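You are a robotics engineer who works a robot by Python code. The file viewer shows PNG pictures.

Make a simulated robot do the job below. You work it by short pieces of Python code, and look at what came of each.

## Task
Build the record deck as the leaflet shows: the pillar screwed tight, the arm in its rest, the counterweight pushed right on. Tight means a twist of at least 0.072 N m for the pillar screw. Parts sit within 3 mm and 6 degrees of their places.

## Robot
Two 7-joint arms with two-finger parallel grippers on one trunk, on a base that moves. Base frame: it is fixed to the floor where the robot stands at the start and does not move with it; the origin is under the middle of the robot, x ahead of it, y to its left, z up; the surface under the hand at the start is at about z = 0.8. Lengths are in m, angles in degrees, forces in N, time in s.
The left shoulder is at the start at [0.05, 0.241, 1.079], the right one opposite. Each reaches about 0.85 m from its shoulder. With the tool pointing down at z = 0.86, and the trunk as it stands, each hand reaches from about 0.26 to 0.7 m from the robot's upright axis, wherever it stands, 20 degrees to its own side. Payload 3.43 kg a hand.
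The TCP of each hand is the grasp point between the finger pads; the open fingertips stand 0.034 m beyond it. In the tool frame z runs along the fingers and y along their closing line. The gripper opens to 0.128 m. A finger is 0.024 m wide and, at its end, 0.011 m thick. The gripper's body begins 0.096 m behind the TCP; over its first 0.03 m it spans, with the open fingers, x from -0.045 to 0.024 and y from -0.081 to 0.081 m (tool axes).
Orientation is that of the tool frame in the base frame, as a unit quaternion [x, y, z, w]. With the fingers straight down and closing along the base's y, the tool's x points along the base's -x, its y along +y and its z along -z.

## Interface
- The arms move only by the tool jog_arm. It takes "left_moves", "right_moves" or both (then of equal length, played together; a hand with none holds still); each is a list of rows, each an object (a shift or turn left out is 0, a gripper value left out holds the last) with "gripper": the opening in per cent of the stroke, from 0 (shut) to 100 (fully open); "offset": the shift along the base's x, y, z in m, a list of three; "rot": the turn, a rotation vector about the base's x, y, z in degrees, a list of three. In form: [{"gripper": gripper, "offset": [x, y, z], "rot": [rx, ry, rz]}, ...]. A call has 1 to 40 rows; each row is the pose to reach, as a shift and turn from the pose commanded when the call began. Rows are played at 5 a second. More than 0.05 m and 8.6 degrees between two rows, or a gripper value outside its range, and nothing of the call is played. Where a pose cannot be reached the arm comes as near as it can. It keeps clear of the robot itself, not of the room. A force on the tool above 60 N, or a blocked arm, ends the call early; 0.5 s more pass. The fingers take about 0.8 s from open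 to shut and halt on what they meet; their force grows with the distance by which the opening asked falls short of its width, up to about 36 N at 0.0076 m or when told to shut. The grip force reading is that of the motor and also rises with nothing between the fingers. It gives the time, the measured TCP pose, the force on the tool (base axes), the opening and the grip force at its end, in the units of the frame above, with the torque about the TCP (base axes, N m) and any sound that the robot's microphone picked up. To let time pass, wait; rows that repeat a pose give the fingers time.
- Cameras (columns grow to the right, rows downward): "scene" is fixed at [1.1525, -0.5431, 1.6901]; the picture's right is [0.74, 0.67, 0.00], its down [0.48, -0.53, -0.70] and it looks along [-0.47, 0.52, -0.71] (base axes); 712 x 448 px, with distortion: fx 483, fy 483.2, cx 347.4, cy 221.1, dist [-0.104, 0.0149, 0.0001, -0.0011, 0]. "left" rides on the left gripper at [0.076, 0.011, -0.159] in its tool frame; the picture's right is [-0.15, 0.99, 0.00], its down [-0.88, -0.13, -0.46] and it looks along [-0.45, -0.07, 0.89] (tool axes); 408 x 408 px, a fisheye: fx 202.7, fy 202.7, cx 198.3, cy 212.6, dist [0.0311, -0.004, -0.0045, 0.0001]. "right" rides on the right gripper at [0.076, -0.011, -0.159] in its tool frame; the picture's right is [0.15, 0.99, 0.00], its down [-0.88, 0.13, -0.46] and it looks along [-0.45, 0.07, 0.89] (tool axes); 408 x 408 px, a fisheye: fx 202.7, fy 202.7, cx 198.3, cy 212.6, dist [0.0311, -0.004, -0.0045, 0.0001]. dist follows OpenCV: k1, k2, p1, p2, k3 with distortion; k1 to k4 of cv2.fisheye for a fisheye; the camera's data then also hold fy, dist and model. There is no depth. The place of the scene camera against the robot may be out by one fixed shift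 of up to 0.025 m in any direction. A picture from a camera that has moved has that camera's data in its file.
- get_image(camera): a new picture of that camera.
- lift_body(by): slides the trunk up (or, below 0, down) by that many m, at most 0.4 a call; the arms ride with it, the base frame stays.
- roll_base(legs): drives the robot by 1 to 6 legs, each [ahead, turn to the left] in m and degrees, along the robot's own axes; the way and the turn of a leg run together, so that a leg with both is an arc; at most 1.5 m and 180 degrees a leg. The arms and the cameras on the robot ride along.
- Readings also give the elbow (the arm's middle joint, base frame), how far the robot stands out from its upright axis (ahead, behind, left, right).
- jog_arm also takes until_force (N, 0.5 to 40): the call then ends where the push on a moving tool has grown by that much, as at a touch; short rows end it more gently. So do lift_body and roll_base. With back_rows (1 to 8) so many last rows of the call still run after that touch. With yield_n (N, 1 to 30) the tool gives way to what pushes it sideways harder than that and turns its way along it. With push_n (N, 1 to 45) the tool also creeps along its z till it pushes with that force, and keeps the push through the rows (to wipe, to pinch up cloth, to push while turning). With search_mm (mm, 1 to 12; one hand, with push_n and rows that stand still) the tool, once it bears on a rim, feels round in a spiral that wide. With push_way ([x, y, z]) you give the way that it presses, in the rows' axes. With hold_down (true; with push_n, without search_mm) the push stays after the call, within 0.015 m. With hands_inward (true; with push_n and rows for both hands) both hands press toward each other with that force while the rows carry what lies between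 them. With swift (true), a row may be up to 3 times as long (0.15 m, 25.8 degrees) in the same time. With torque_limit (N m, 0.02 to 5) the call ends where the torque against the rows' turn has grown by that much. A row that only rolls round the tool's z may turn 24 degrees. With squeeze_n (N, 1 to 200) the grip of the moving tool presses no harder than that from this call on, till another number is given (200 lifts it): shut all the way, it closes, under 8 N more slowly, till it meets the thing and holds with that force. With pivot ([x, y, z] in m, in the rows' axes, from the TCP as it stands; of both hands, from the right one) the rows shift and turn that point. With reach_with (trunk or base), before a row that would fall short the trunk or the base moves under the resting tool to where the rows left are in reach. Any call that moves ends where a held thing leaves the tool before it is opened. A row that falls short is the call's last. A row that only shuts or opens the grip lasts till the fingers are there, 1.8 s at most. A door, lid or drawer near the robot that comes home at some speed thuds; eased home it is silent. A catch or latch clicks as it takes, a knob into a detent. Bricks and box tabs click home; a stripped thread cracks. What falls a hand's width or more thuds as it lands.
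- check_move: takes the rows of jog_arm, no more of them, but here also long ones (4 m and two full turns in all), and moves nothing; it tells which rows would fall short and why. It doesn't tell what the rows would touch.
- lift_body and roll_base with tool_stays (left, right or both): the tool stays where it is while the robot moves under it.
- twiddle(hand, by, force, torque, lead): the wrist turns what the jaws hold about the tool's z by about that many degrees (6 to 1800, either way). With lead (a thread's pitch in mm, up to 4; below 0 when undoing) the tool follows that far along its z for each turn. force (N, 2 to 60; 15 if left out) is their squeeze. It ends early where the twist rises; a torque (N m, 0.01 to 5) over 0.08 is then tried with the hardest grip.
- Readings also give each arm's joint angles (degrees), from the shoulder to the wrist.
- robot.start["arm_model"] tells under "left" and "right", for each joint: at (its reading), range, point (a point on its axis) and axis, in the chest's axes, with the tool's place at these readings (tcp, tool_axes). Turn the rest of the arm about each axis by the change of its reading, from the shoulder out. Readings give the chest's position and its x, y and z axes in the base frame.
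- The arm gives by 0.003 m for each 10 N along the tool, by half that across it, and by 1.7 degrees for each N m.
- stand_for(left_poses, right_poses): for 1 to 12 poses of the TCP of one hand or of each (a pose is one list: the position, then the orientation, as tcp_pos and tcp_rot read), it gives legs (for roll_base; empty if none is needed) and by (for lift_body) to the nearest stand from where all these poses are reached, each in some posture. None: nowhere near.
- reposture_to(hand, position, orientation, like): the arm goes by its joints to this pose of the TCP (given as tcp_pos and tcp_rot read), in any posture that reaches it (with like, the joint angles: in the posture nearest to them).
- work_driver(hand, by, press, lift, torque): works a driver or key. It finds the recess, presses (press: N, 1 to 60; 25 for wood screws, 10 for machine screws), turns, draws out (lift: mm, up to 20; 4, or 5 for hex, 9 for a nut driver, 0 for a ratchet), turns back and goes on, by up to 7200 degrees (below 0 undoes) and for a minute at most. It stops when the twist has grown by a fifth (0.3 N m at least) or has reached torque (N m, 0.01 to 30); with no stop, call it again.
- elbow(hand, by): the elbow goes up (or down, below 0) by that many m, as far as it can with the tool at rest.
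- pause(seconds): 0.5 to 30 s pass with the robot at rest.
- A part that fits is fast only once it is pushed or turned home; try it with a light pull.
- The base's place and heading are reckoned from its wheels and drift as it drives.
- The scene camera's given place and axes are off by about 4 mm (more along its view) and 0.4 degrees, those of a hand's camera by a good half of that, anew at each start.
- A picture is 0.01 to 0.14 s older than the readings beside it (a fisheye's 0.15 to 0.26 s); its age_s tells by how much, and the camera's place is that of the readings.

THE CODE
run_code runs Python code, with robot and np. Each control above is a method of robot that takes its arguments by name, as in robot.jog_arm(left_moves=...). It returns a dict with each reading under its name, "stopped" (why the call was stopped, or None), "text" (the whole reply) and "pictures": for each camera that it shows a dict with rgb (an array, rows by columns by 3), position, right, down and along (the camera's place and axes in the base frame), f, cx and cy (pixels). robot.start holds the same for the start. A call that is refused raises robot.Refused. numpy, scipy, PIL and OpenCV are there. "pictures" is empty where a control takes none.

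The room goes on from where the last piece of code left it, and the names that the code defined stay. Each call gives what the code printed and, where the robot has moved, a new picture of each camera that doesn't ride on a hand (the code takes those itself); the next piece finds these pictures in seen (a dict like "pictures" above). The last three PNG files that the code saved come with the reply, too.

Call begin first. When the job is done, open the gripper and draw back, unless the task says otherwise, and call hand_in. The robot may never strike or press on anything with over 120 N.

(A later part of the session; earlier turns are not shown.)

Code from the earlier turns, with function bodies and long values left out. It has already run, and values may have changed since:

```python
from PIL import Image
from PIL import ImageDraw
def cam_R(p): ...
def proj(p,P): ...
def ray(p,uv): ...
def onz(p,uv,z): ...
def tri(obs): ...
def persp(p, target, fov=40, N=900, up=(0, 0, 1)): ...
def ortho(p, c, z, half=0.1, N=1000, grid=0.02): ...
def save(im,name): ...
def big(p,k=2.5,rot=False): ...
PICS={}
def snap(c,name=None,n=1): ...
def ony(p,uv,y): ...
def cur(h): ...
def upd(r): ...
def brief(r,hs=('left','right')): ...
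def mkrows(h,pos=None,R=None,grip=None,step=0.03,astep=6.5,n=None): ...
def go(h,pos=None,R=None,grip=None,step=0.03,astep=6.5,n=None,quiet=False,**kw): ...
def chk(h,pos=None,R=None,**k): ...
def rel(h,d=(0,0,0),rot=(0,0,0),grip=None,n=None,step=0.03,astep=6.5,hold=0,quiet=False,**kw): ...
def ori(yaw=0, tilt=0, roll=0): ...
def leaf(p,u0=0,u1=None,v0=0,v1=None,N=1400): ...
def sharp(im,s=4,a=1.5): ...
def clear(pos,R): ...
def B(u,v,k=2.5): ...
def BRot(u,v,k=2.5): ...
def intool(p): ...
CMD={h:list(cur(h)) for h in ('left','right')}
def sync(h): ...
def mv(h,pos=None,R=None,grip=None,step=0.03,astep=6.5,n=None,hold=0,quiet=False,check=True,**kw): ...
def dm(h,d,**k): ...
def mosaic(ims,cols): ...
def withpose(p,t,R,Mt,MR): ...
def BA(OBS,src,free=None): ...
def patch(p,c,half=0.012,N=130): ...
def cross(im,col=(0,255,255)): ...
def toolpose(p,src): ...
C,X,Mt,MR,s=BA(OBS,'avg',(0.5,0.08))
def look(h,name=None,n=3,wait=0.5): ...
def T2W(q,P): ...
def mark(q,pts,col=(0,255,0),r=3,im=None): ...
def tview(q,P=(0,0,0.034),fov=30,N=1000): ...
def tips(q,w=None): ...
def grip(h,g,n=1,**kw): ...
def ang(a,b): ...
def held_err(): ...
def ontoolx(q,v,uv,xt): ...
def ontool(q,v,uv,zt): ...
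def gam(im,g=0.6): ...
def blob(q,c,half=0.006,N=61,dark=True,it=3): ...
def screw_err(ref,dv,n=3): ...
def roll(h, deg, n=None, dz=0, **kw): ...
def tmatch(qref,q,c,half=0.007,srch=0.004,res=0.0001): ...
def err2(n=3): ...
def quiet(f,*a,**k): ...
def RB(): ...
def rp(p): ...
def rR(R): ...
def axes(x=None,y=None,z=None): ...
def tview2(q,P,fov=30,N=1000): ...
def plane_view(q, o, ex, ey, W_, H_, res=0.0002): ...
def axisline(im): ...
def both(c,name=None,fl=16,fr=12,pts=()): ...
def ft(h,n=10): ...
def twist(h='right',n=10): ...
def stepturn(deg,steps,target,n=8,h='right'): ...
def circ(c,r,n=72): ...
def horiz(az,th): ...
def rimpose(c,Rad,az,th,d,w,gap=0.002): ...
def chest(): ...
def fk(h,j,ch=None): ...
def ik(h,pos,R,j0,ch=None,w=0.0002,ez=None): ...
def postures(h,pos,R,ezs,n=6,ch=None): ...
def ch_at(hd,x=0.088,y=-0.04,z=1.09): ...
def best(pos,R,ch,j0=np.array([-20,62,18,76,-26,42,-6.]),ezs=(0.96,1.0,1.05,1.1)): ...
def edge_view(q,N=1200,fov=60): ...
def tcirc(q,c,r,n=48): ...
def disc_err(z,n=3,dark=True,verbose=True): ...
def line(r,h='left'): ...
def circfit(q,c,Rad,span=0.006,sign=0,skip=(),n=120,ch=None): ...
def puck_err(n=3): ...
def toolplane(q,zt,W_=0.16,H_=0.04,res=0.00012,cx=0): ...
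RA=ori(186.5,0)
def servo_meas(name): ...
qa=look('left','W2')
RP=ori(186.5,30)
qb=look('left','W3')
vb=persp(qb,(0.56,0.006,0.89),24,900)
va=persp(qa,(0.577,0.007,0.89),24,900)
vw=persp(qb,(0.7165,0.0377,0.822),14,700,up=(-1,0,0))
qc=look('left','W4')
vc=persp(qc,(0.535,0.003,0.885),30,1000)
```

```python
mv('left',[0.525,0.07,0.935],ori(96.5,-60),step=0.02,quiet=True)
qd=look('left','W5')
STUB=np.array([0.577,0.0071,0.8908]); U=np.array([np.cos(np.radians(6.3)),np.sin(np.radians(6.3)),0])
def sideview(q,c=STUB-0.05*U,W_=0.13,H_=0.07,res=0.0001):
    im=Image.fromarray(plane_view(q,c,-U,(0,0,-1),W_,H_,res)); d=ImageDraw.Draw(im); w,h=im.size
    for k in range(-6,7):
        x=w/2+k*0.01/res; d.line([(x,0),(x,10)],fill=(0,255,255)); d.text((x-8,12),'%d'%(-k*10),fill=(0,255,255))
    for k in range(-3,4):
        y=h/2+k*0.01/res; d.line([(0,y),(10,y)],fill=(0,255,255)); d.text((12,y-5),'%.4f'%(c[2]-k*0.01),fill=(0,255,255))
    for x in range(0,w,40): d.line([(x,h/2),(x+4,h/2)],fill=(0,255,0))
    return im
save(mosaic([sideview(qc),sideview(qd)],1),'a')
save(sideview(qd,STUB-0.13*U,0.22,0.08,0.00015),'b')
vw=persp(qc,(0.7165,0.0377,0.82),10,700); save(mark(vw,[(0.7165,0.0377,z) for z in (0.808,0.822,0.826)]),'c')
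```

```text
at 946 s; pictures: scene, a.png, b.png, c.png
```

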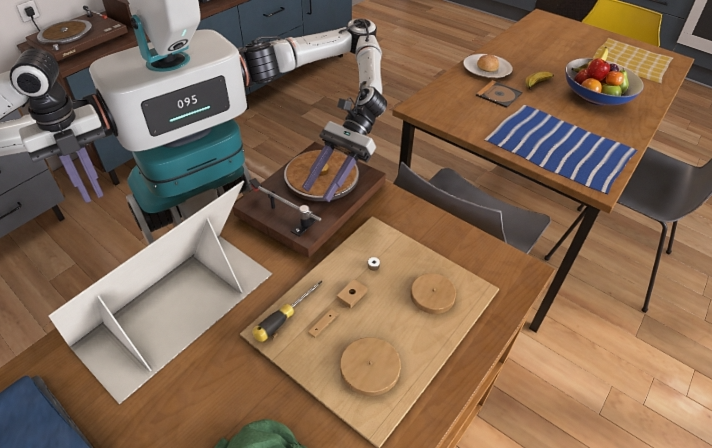

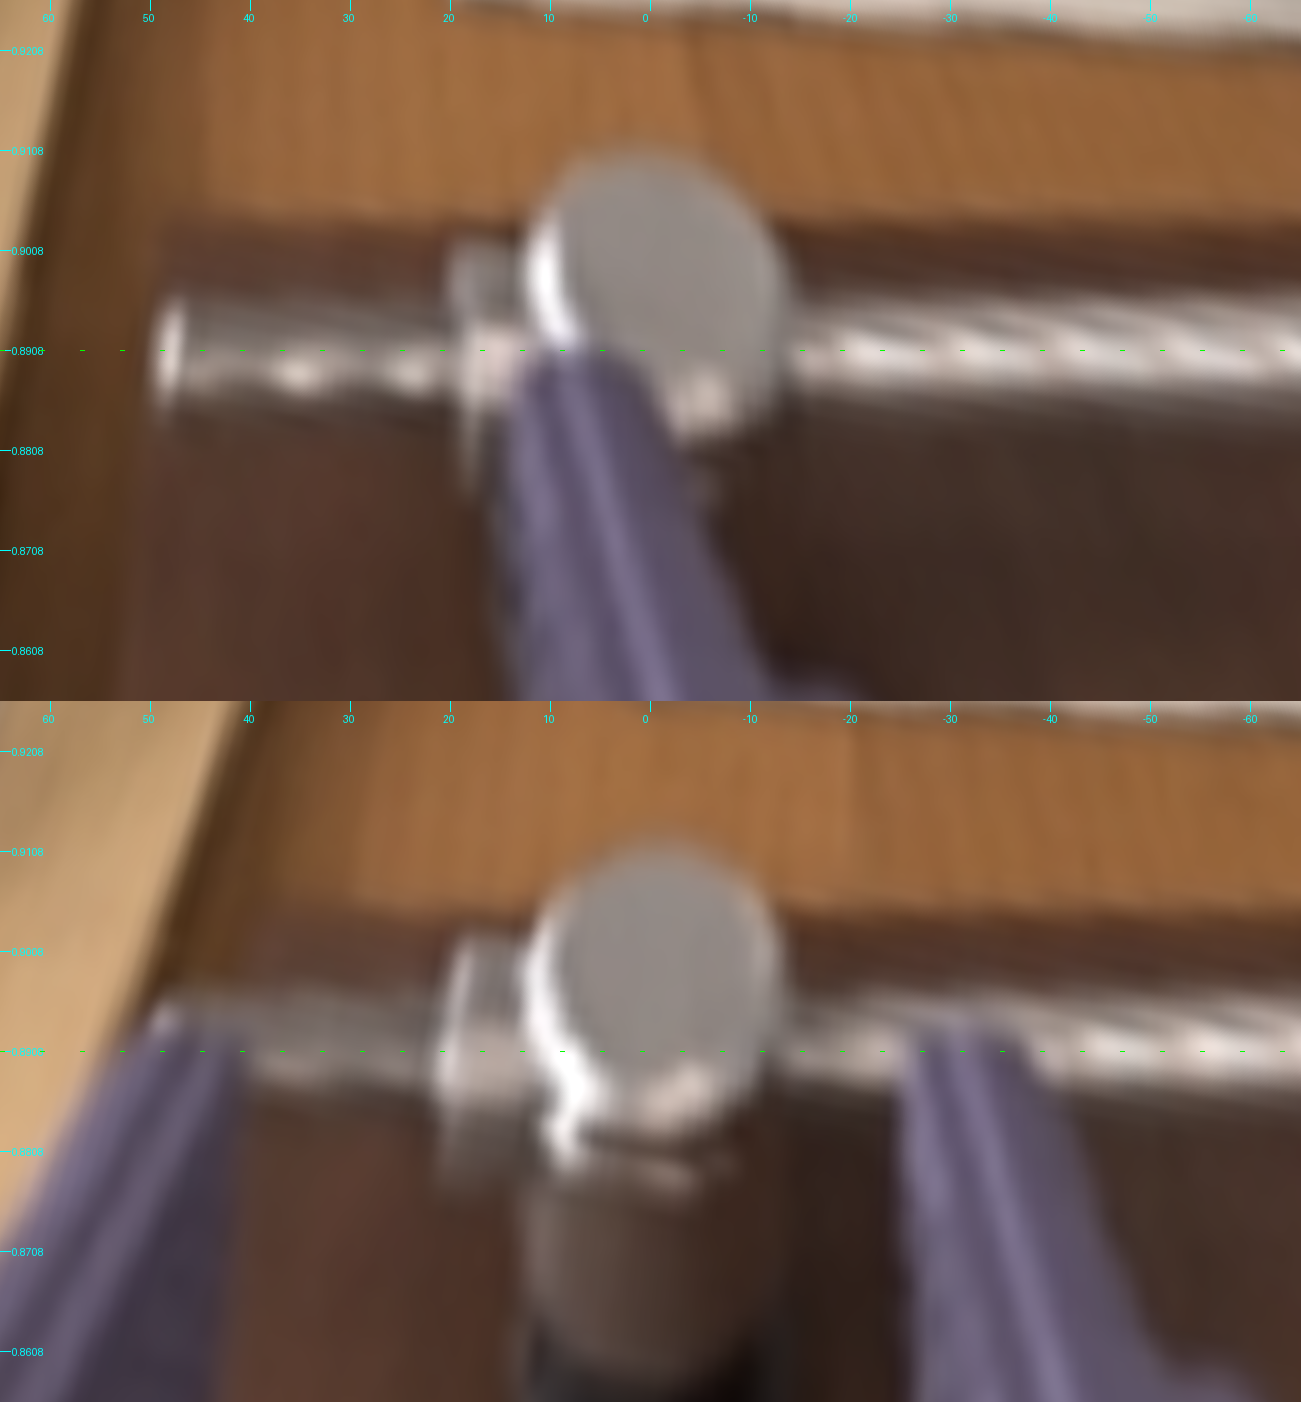

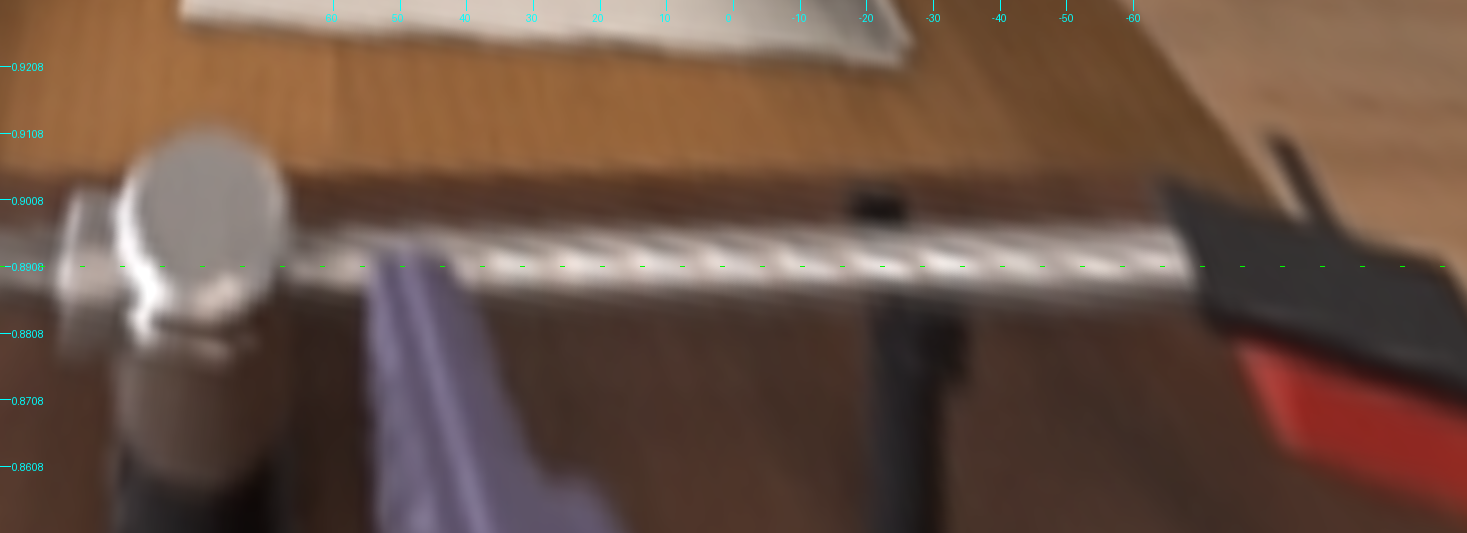

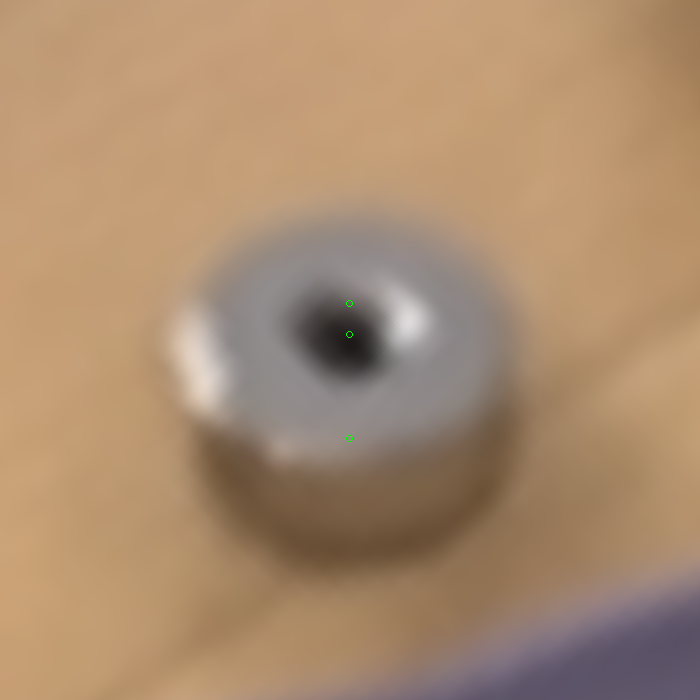

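```python
RG=ori(108,-60); hdir=np.array([np.cos(np.radians(-72)),np.sin(np.radians(-72)),0])
CORN=np.array([-0.012,0,0.034]); WT=np.array([0.7165,0.0377,0.8225])
def gpos(zc,w=None):
    w=WT if w is None else w
    c=np.array([w[0],w[1],zc])+0.005*hdir
    return c-RG.apply(CORN)
print(gpos(0.8095), RG.apply([0,0,1]), RG.apply([1,0,0]))
mv('left',[0.62,0.08,0.95],ori(102,-60),step=0.03,quiet=True)
p=gpos(0.8095); mv('left',[p[0],p[1],0.93],RG,step=0.03,quiet=True)
mv('left',gpos(0.84),RG,step=0.015)
q=look('left','W6')
save(ortho(q,WT,0.8225,0.04,800,0.01),'a'); save(big(q),'b')
s=snap('scene'); save(persp(s,(0.68,0.12,0.86),22,900),'c')
```

```text
[0.7108 0.0552 0.8369] [ 0.2676 -0.8236 -0.5   ] [ 0.1545 -0.4755  0.866 ]
t=950.3 stopped=None
 left pos [0.7109, 0.0551, 0.8674] rot [0.699, -0.51, 0.404, 0.296] F [0.4, 0.9, -0.3] T [-0.01, 0.01, 0.0] w 0.0512 gf 0.2
   j [91.3, 60.3, -111.4, 85.2, -21.5, 33.5, -81.4]
  | left joints allow a turn about the tool's z of: [110.0, -280.0]
   err mm [ 0.1 -0.1  0. ] deg [-0.15  0.06 -0.29] elbow [0.4121, 0.4017, 1.0871]
at 951 s; pictures: scene, a.png, b.png, c.png
```

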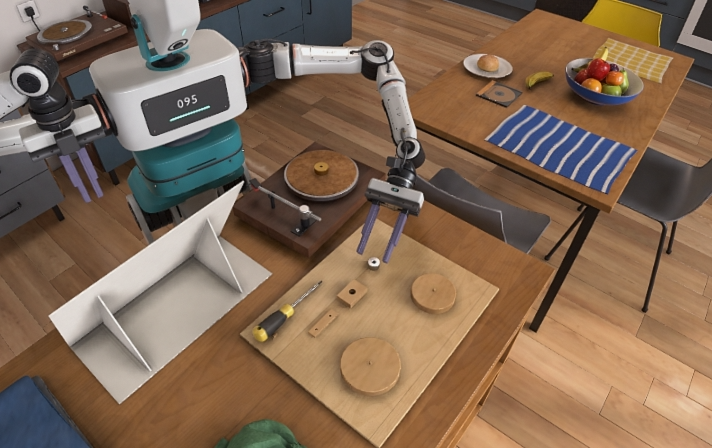

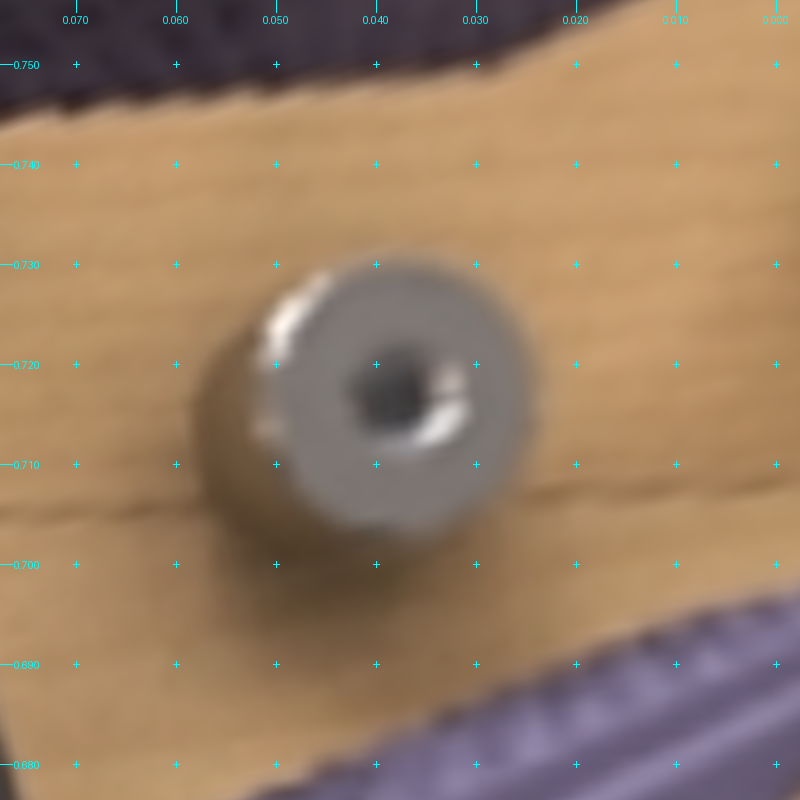

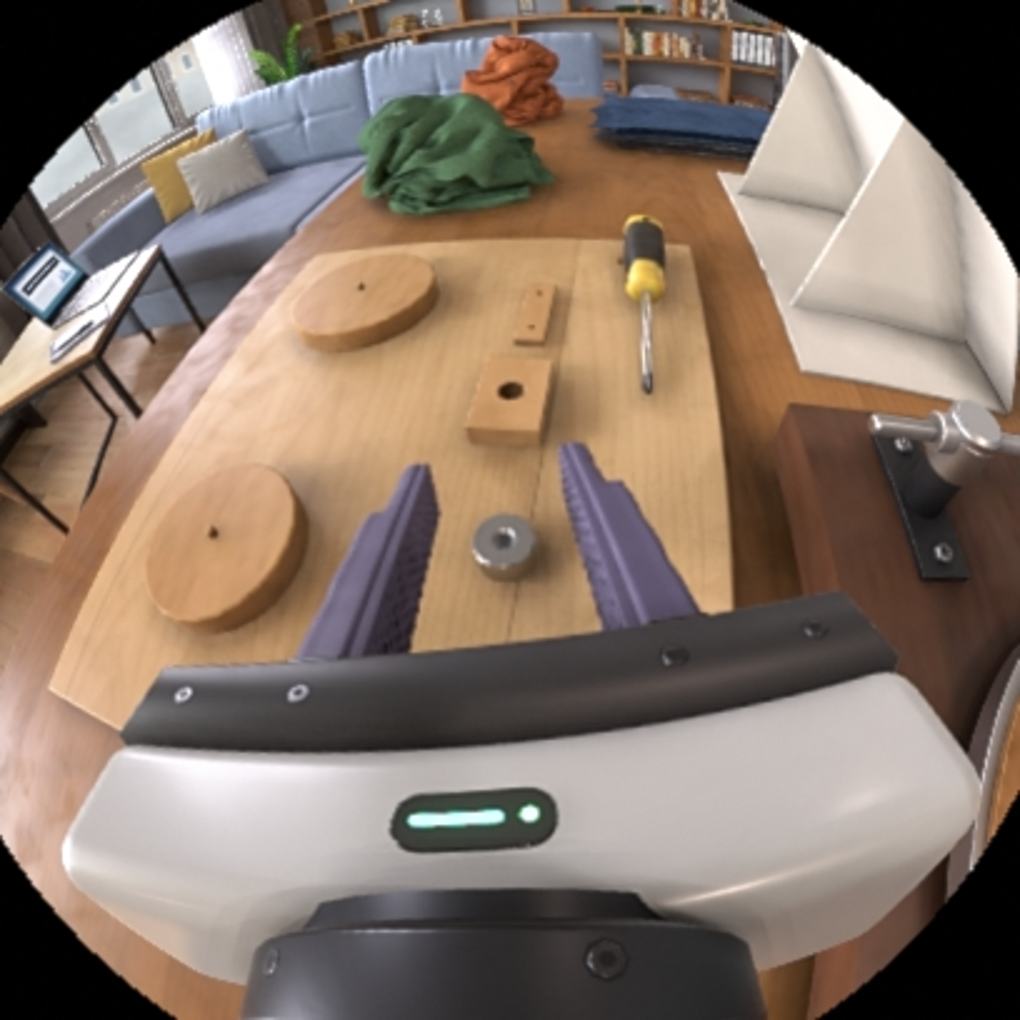

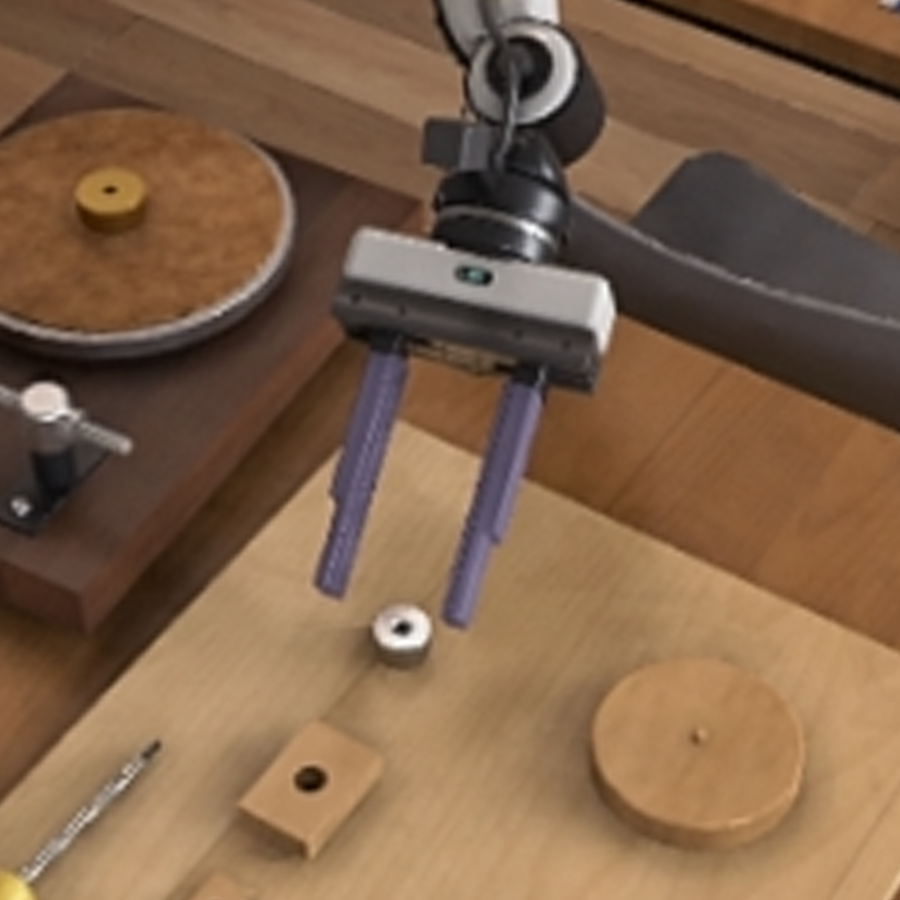

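```python
mv('left',gpos(0.818),RG,step=0.006,quiet=True)
r=mv('left',gpos(0.807),RG,step=0.001,until_force=2.5)
print(CMD['left'][0]+RG.apply(CORN))
q=look('left','W7')
print('corner',T2W(q,CORN))
save(ortho(q,WT,0.8225,0.04,800,0.01),'a')
s=snap('scene'); save(persp(s,(0.68,0.12,0.86),22,900),'c')
```

```text
t=954.3 stopped=None
 left pos [0.7109, 0.0557, 0.8351] rot [0.699, -0.51, 0.404, 0.297] F [-0.5, 0.7, -0.6] T [-0.03, 0.01, -0.01] w 0.0512 gf 0.1
   j [85.2, 59.2, -108.6, 82.8, -19.6, 32.8, -86.3]
  | left joints allow a turn about the tool's z of: [100.0, -290.0]
   err mm [0.1 0.5 0.7] deg [-0.23  0.11 -0.33] elbow [0.4142, 0.3985, 1.0663]
[0.718  0.0329 0.807 ]
corner [0.7179 0.0324 0.8077]
at 955 s; pictures: scene, a.png, c.png
```

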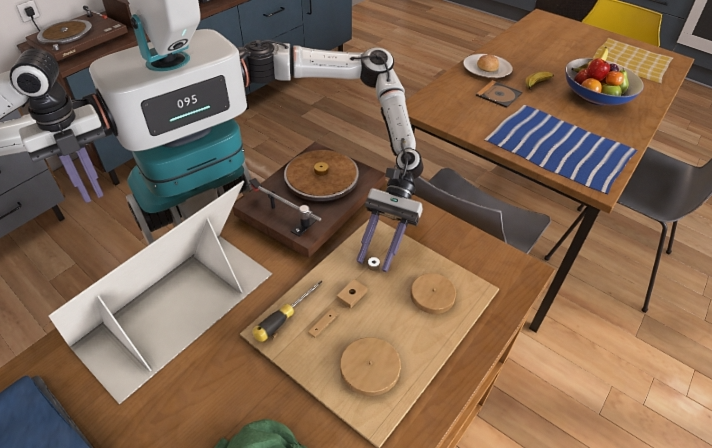

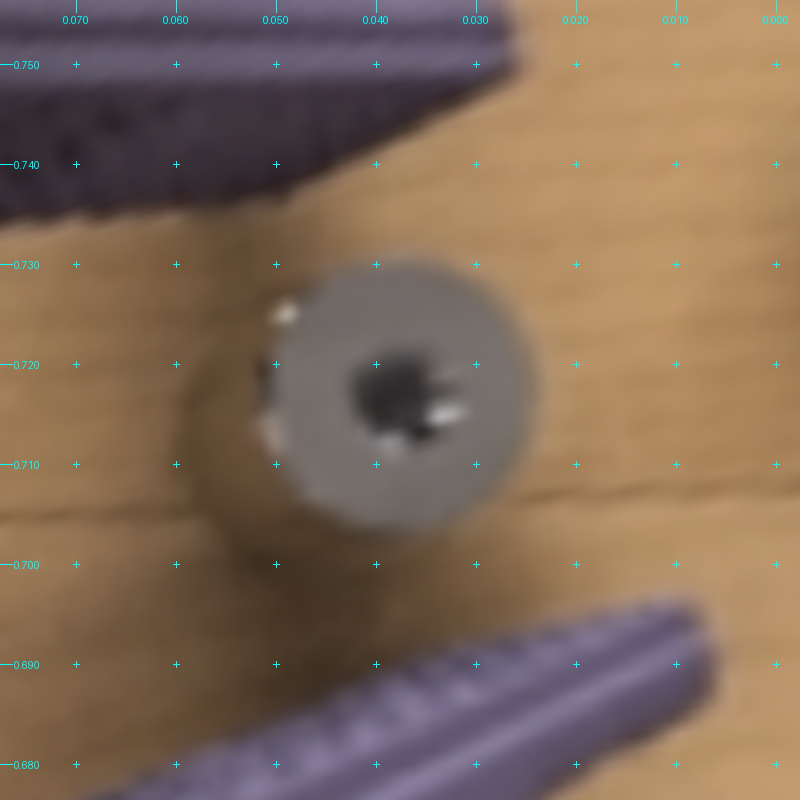

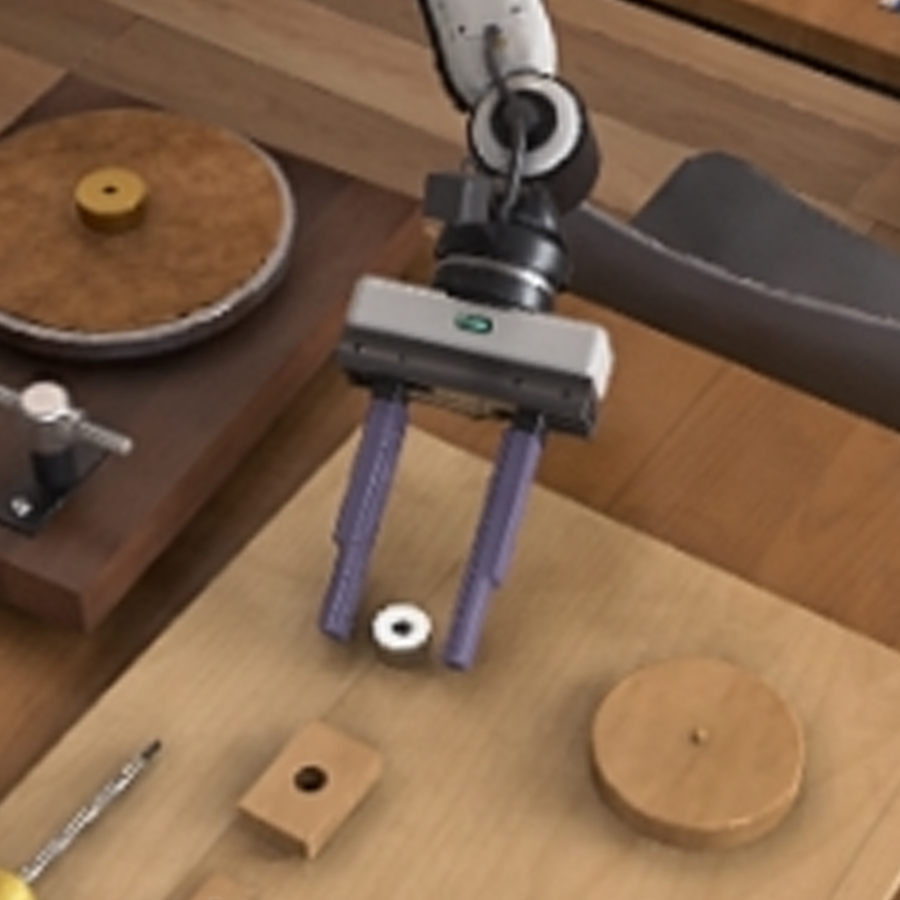

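```python
grip('left',26,n=2)
grip('left',0,n=3,squeeze_n=8)
grip('left',0,n=3,squeeze_n=200)
F,T,_=ft('left',3); print(F,T)
q=look('left','W8',n=5)
c,Rr,e=circfit(q,WT,0.0137,0.003,skip=[(18,25),(198,25),(108,50)]); print(c,Rr,e)
save(mark(dict(rgb=np.array(ortho(q,WT,0.8225,0.025,800,0.005)),**{k:v for k,v in q.items() if k!='rgb'}),[(9,9,9)]) if False else ortho(q,WT,0.8225,0.025,800,0.005),'a')
```

```text
t=955.7 stopped=None
 left pos [0.7108, 0.0557, 0.8347] rot [0.699, -0.511, 0.404, 0.297] F [0.4, 0.2, 2.0] T [-0.04, -0.09, -0.03] w 0.0334 gf 0.1
   j [85.0, 59.2, -108.5, 82.7, -19.5, 32.8, -86.5]
  | left joints allow a turn about the tool's z of: [100.0, -290.0]
t=957.3 stopped=None
 left pos [0.7104, 0.0551, 0.8357] rot [0.7, -0.509, 0.404, 0.295] F [0.3, 0.2, -0.1] T [0.0, -0.01, -0.02] w 0.0276 gf 10.4
   j [85.4, 59.3, -108.9, 83.1, -19.9, 32.5, -85.8]
  | left joints allow a turn about the tool's z of: [100.0, -290.0]
t=958.0 stopped=None
 left pos [0.7104, 0.0551, 0.8357] rot [0.7, -0.509, 0.404, 0.295] F [0.9, 0.0, 0.4] T [-0.02, -0.05, 0.01] w 0.027 gf 34.5
   j [85.4, 59.3, -108.9, 83.1, -19.9, 32.5, -85.8]
  | left joints allow a turn about the tool's z of: [100.0, -290.0]
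[-0.1333  0.1333 -0.0667] [-0.0033  0.0033  0.0033]
[0.716  0.0379 0.8225] 0.014903437385412836 0.00024178490990790953
at 960 s; pictures: scene, a.png
```

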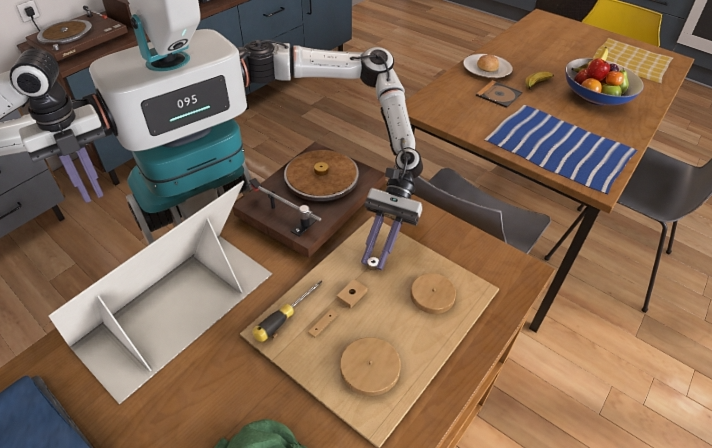

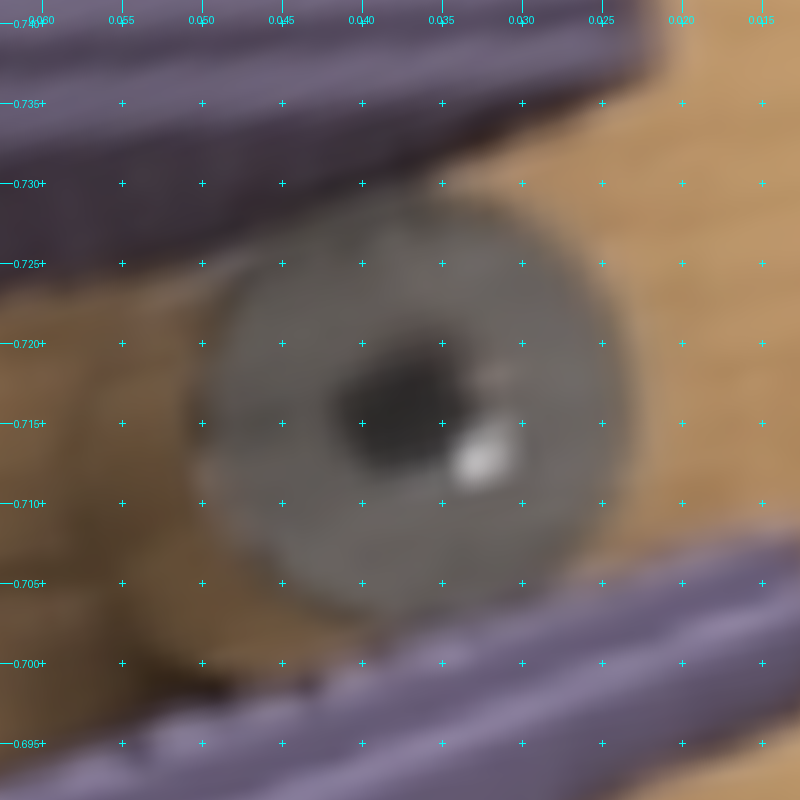

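```python
q8w=q
WTOP=q['TR'].inv().apply(np.array([0.7160,0.0366,0.8225])-q['T']); WAX=q['TR'].inv().apply([0,0,-1.0])
print(WTOP,WAX)
dm('left',(0,0,0.01),step=0.003,quiet=True)
dm('left',(0,0,0.09),step=0.015)
F,T,_=ft('left',6); print(F,T)
q=look('left','W9',n=5)
def wview(q,d=0.0,half=0.022,res=0.00006):
    o=T2W(q,WTOP+WAX*d); ey=q['TR'].apply([0,1,0]); a=q['TR'].apply(WAX); ex=np.cross(a,ey); ex/=np.linalg.norm(ex)
    im=Image.fromarray(gam(plane_view(q,o,-ey,ex,2*half,2*half,res)) if False else plane_view(q,o,-ey,ex,2*half,2*half,res)); dd=ImageDraw.Draw(im); c=(im.size[0]-1)/2
    for r_ in (0.014,0.0055): dd.ellipse([c-r_/res,c-r_/res,c+r_/res,c+r_/res],outline=(0,255,0))
    return im
save(mosaic([wview(q8w),wview(q)],2),'a')
```

```text
[-0.002   0.0003  0.0234] [-0.8658 -0.0025  0.5004]
t=962.8 stopped=None
 left pos [0.7094, 0.0559, 0.9352] rot [0.701, -0.509, 0.403, 0.294] F [-0.4, -0.2, 0.1] T [0.02, 0.01, -0.06] w 0.027 gf 33.8
   j [104.5, 61.6, -116.5, 88.5, -25.5, 36.7, -70.6]
  | left joints allow a turn about the tool's z of: [110.0, -260.0]
   err mm [-1.4  0.7  0.8] deg [ 0.09  0.15 -0.03] elbow [0.4018, 0.4088, 1.1186]
[-0.1333 -0.25   -1.    ] [ 0.0167 -0.0033  0.0133]
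at 966 s; pictures: scene, a.png
```

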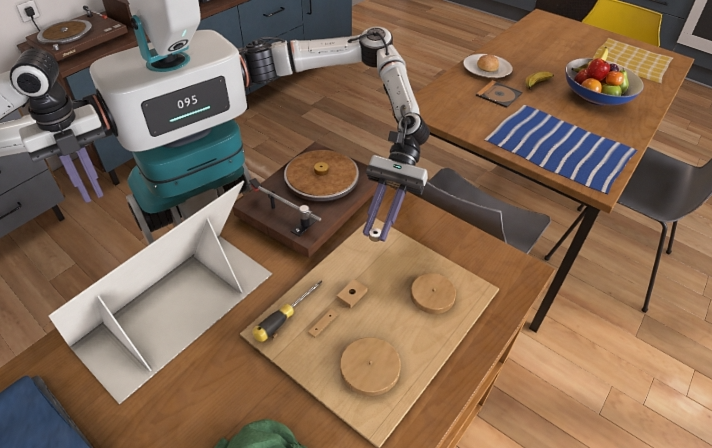

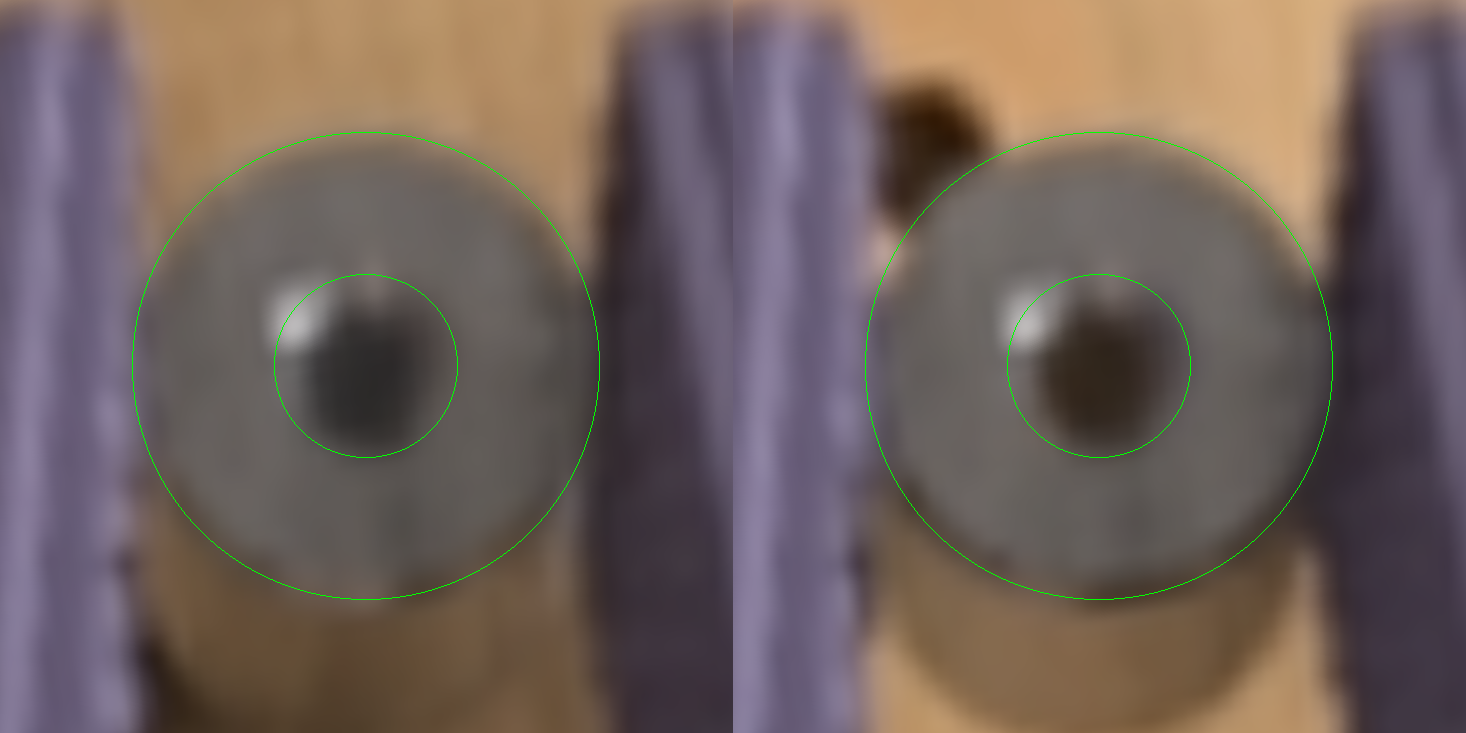

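```python
WH=0.0155
WFR=WTOP+WH*WAX
RP=ori(186.3,30); print(RP.apply(WAX),-U)
STUB=np.array([0.5768,0.0071,0.8905])
def ppos(gap,R=None):
    R=RP if R is None else R
    return STUB+gap*U-R.apply(WFR)
print(ppos(0.02),ppos(-0.03))
mv('left',[0.67,0.05,0.98],ori(135,-30),step=0.03,quiet=True)
mv('left',[0.645,0.025,0.97],ori(175,5),step=0.03,quiet=True)
p=ppos(0.022); mv('left',p+[0,0,0.03],RP,step=0.02,quiet=True)
mv('left',p,RP,step=0.008)
q=look('left','W10',n=5)
v=persp(q,STUB,24,900)
save(mosaic([mark(v,[STUB,STUB-0.0297*U,T2W(q,WTOP),T2W(q,WFR)]),wview(q,res=0.044/900)],2),'a')
s=snap('scene'); save(persp(s,(0.56,0.0,0.89),10,900),'c')
```

```text
[-0.9942 -0.1072 -0.0005] [-0.994  -0.1097 -0.    ]
[0.6254 0.0128 0.9098] [0.5757 0.0073 0.9098]
t=973.2 stopped=None
 left pos [0.6269, 0.013, 0.9112] rot [0.964, 0.052, -0.26, 0.014] F [0.2, 0.1, -0.7] T [0.02, 0.02, 0.05] w 0.0269 gf 34.5
   j [104.2, 15.3, -122.4, 45.1, -39.7, 103.2, 42.7]
  | left joints allow a turn about the tool's z of: [220.0, -130.0]
   err mm [-0.5  0.   1.4] deg [-0.02  0.19 -0.13] elbow [0.4918, 0.1836, 1.1544]
at 974 s; pictures: scene, a.png, c.png
```

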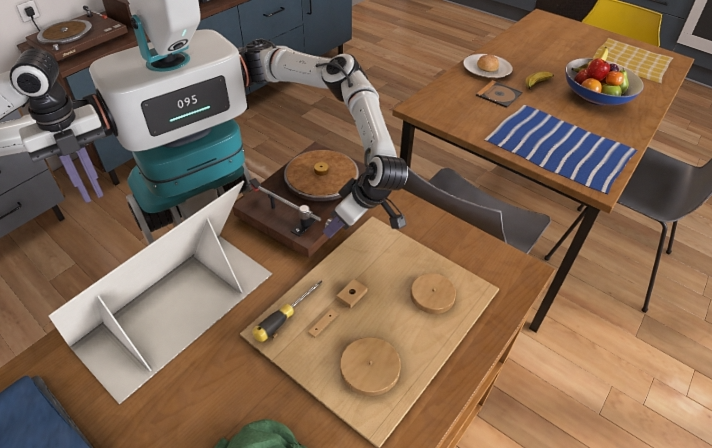

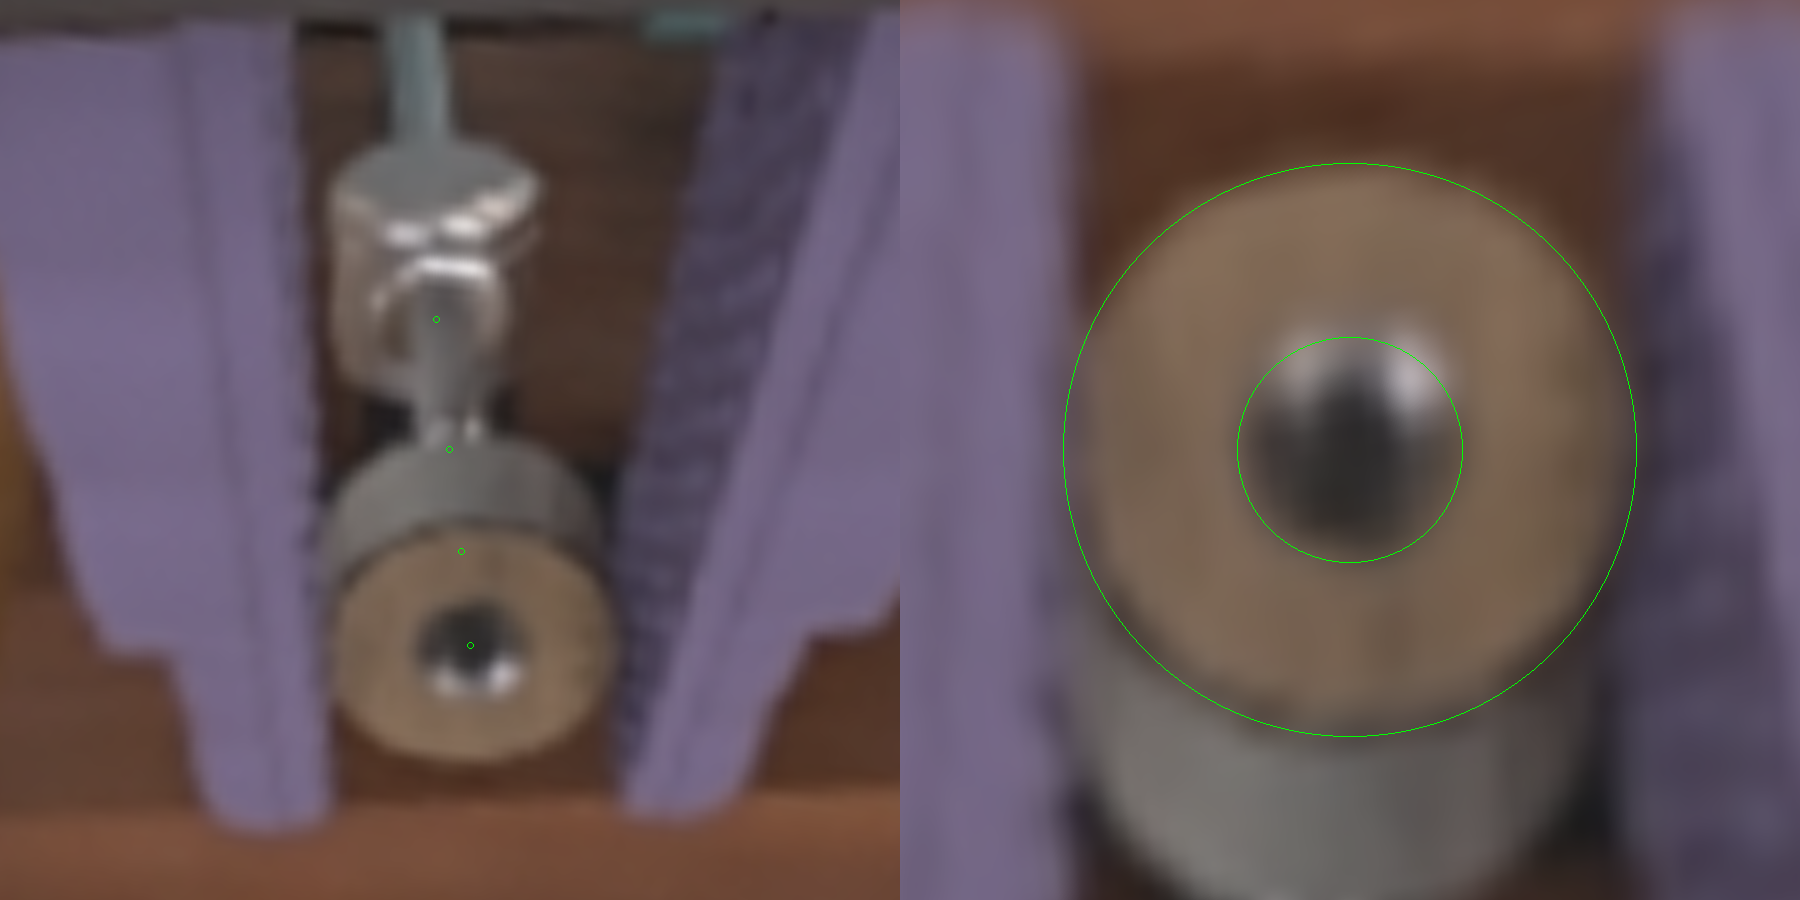

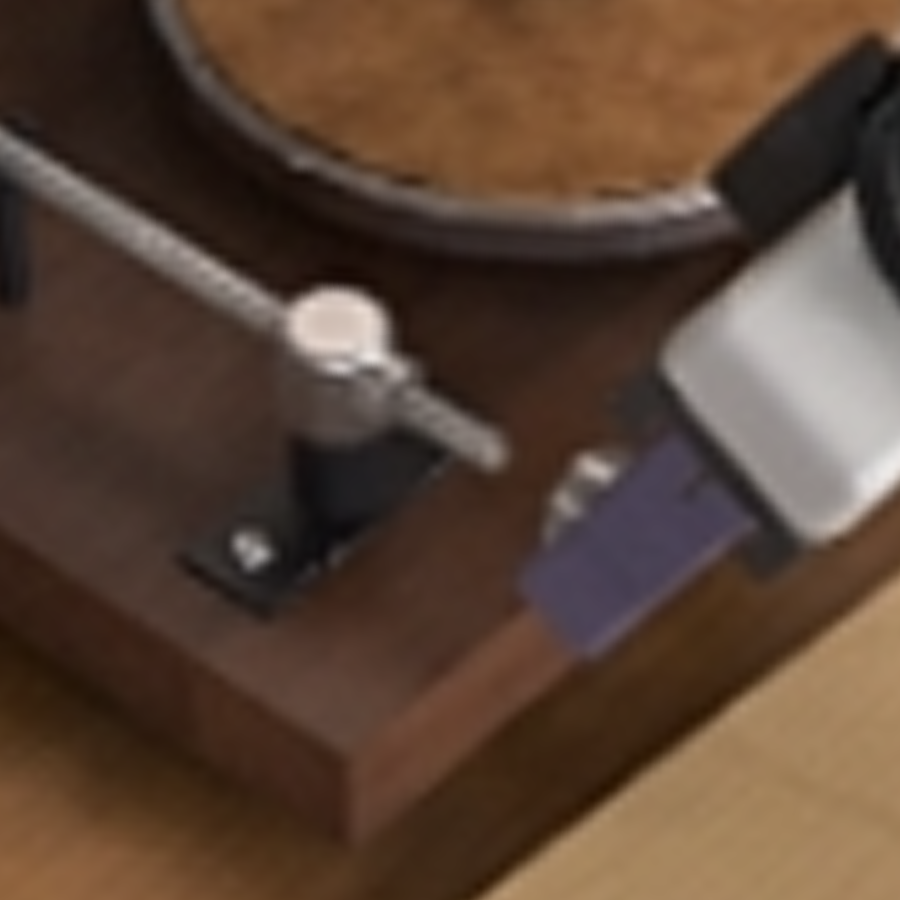

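```python
S_before=snap('scene')
V=np.array([-U[1],U[0],0])
def wmeas(name):
    q=look('left',name,n=4)
    f=T2W(q,WFR)-STUB
    print(name,'gap %.4f lat %.4f dz %.4f'%(f@U,f@V,f[2]),'axis',q['TR'].apply(WAX).round(4))
    for c in [(0.5272,0.0016,0.8995),]:
        d,s=tmatch(C['W10'],q,np.array(c),0.012,0.004); print('  hub shift',d.round(4),round(s,2))
    return q,f
mv('left',ppos(0.004),RP,step=0.004,quiet=True)
q,f=wmeas('W11')
for i in range(2):
    e=f-(f@U)*U
    if np.linalg.norm(e)<0.0005: break
    dm('left',-0.8*e,n=1,quiet=True); q,f=wmeas('W11')
v=persp(q,STUB,24,900)
save(mark(v,[STUB,STUB-0.0297*U,T2W(q,WTOP),T2W(q,WFR)]),'a')
s=snap('scene'); save(persp(s,(0.56,0.0,0.89),10,900),'c')
```

```text
W11 gap 0.0037 lat -0.0000 dz 0.0017 axis [-0.9943 -0.1069  0.002 ]
  hub shift [-0.0008 -0.0003  0.    ] 0.96
W11 gap 0.0030 lat -0.0000 dz 0.0004 axis [-0.9943 -0.1062  0.0023]
  hub shift [-0.0017 -0.0002  0.    ] 0.97
at 976 s; pictures: scene, a.png, c.png
```

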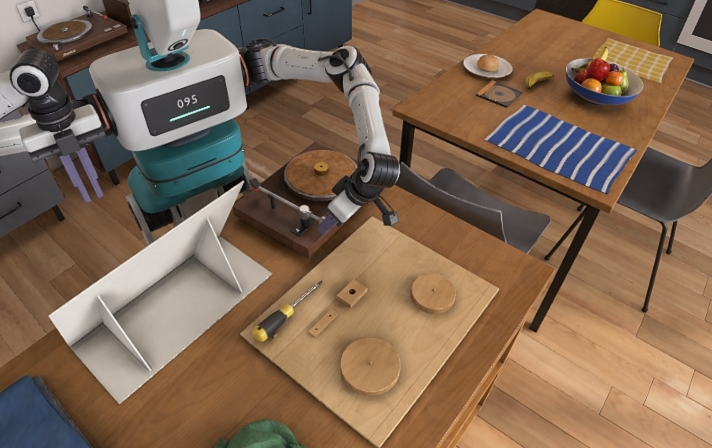

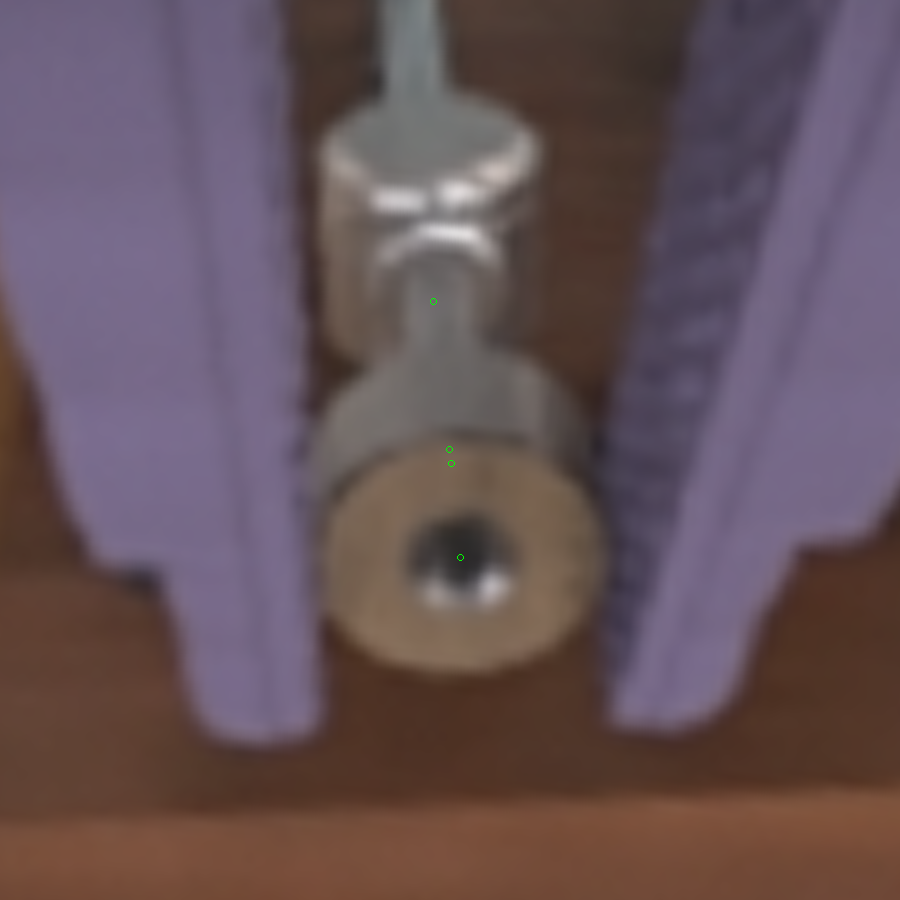

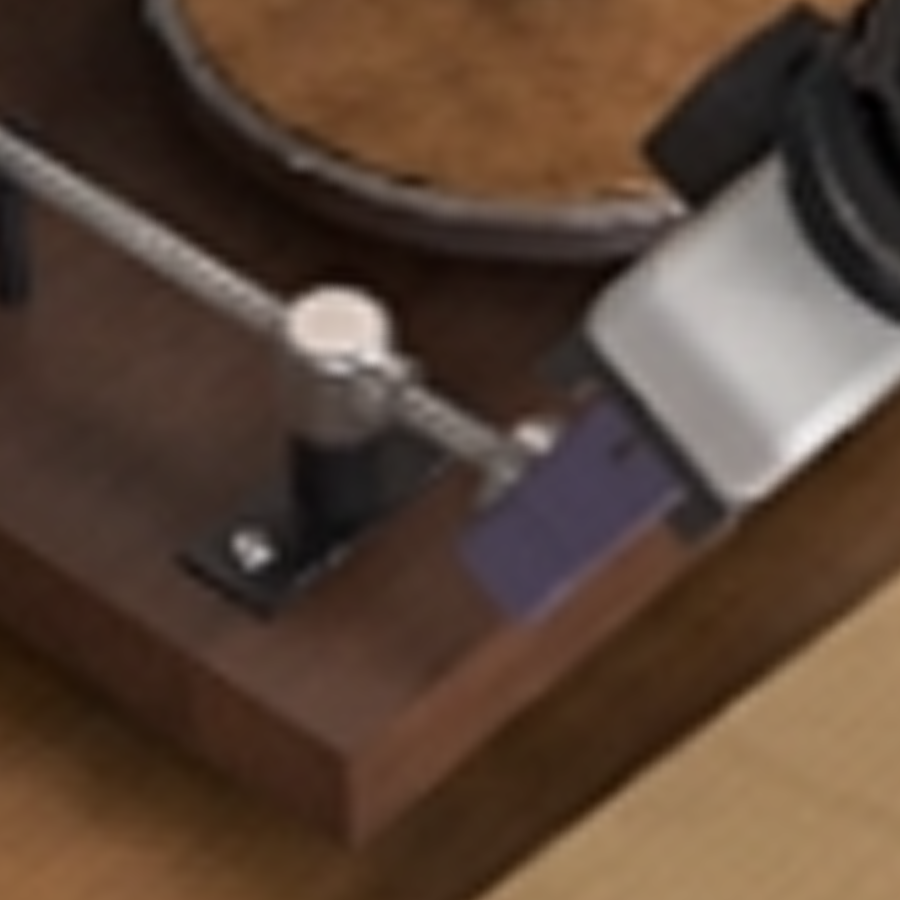

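```python
F0,T0,_=ft('left',5); print(F0,T0)
def wstate(n=3):
    F,T,_=ft('left',n); F=F-F0; p,R=cur('left'); f=p+R.apply(WFR)-STUB; c=CMD['left'][0]+CMD['left'][1].apply(WFR)-STUB
    print('gap %.4f lat %.4f dz %.4f | cmd %.4f %.4f %.4f | F ax %.1f lat %.1f z %.1f'%(f@U,f@V,f[2],c@U,c@V,c[2],F@U,F@V,F[2]),(T-T0).round(3))
    return F,f
wstate()
for i in range(4):
    r=dm('left',-0.0025*U,step=0.0007,until_force=3.5,quiet=True)
    F,f=wstate()
    if r['stopped'] or np.linalg.norm(F)>3: break
q,f=wmeas('W12')
v=persp(q,STUB,24,900)
save(mark(v,[STUB,STUB-0.0297*U,T2W(q,WTOP),T2W(q,WFR)]),'a')
s=snap('scene'); save(persp(s,(0.50,0.0,0.89),14,900),'c')
```

```text
[ 0.1   0.06 -0.78] [ 0.008 -0.01  -0.002]
gap 0.0036 lat -0.0003 dz 0.0011 | cmd 0.0040 0.0000 -0.0014 | F ax -0.4 lat -0.1 z 0.3 [-0.005 -0.007 -0.015]
gap 0.0016 lat 0.0014 dz 0.0017 | cmd 0.0015 0.0000 -0.0014 | F ax -0.3 lat -0.3 z 0.2 [-0.005  0.013 -0.005]
gap -0.0018 lat -0.0014 dz -0.0013 | cmd -0.0010 0.0000 -0.0014 | F ax 0.1 lat 0.1 z 0.4 [-0.015  0.    -0.005]
gap -0.0040 lat 0.0000 dz -0.0019 | cmd -0.0035 0.0000 -0.0014 | F ax 0.3 lat 0.0 z -0.1 [0.002 0.013 0.005]
gap -0.0054 lat 0.0013 dz -0.0014 | cmd -0.0060 0.0000 -0.0014 | F ax -0.4 lat 0.1 z 0.4 [0.002 0.007 0.019]
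W12 gap -0.0051 lat 0.0007 dz -0.0018 axis [-0.9943 -0.1064  0.0023]
  hub shift [0.0029 0.0004 0.    ] 0.95
at 991 s; pictures: scene, a.png, c.png
```

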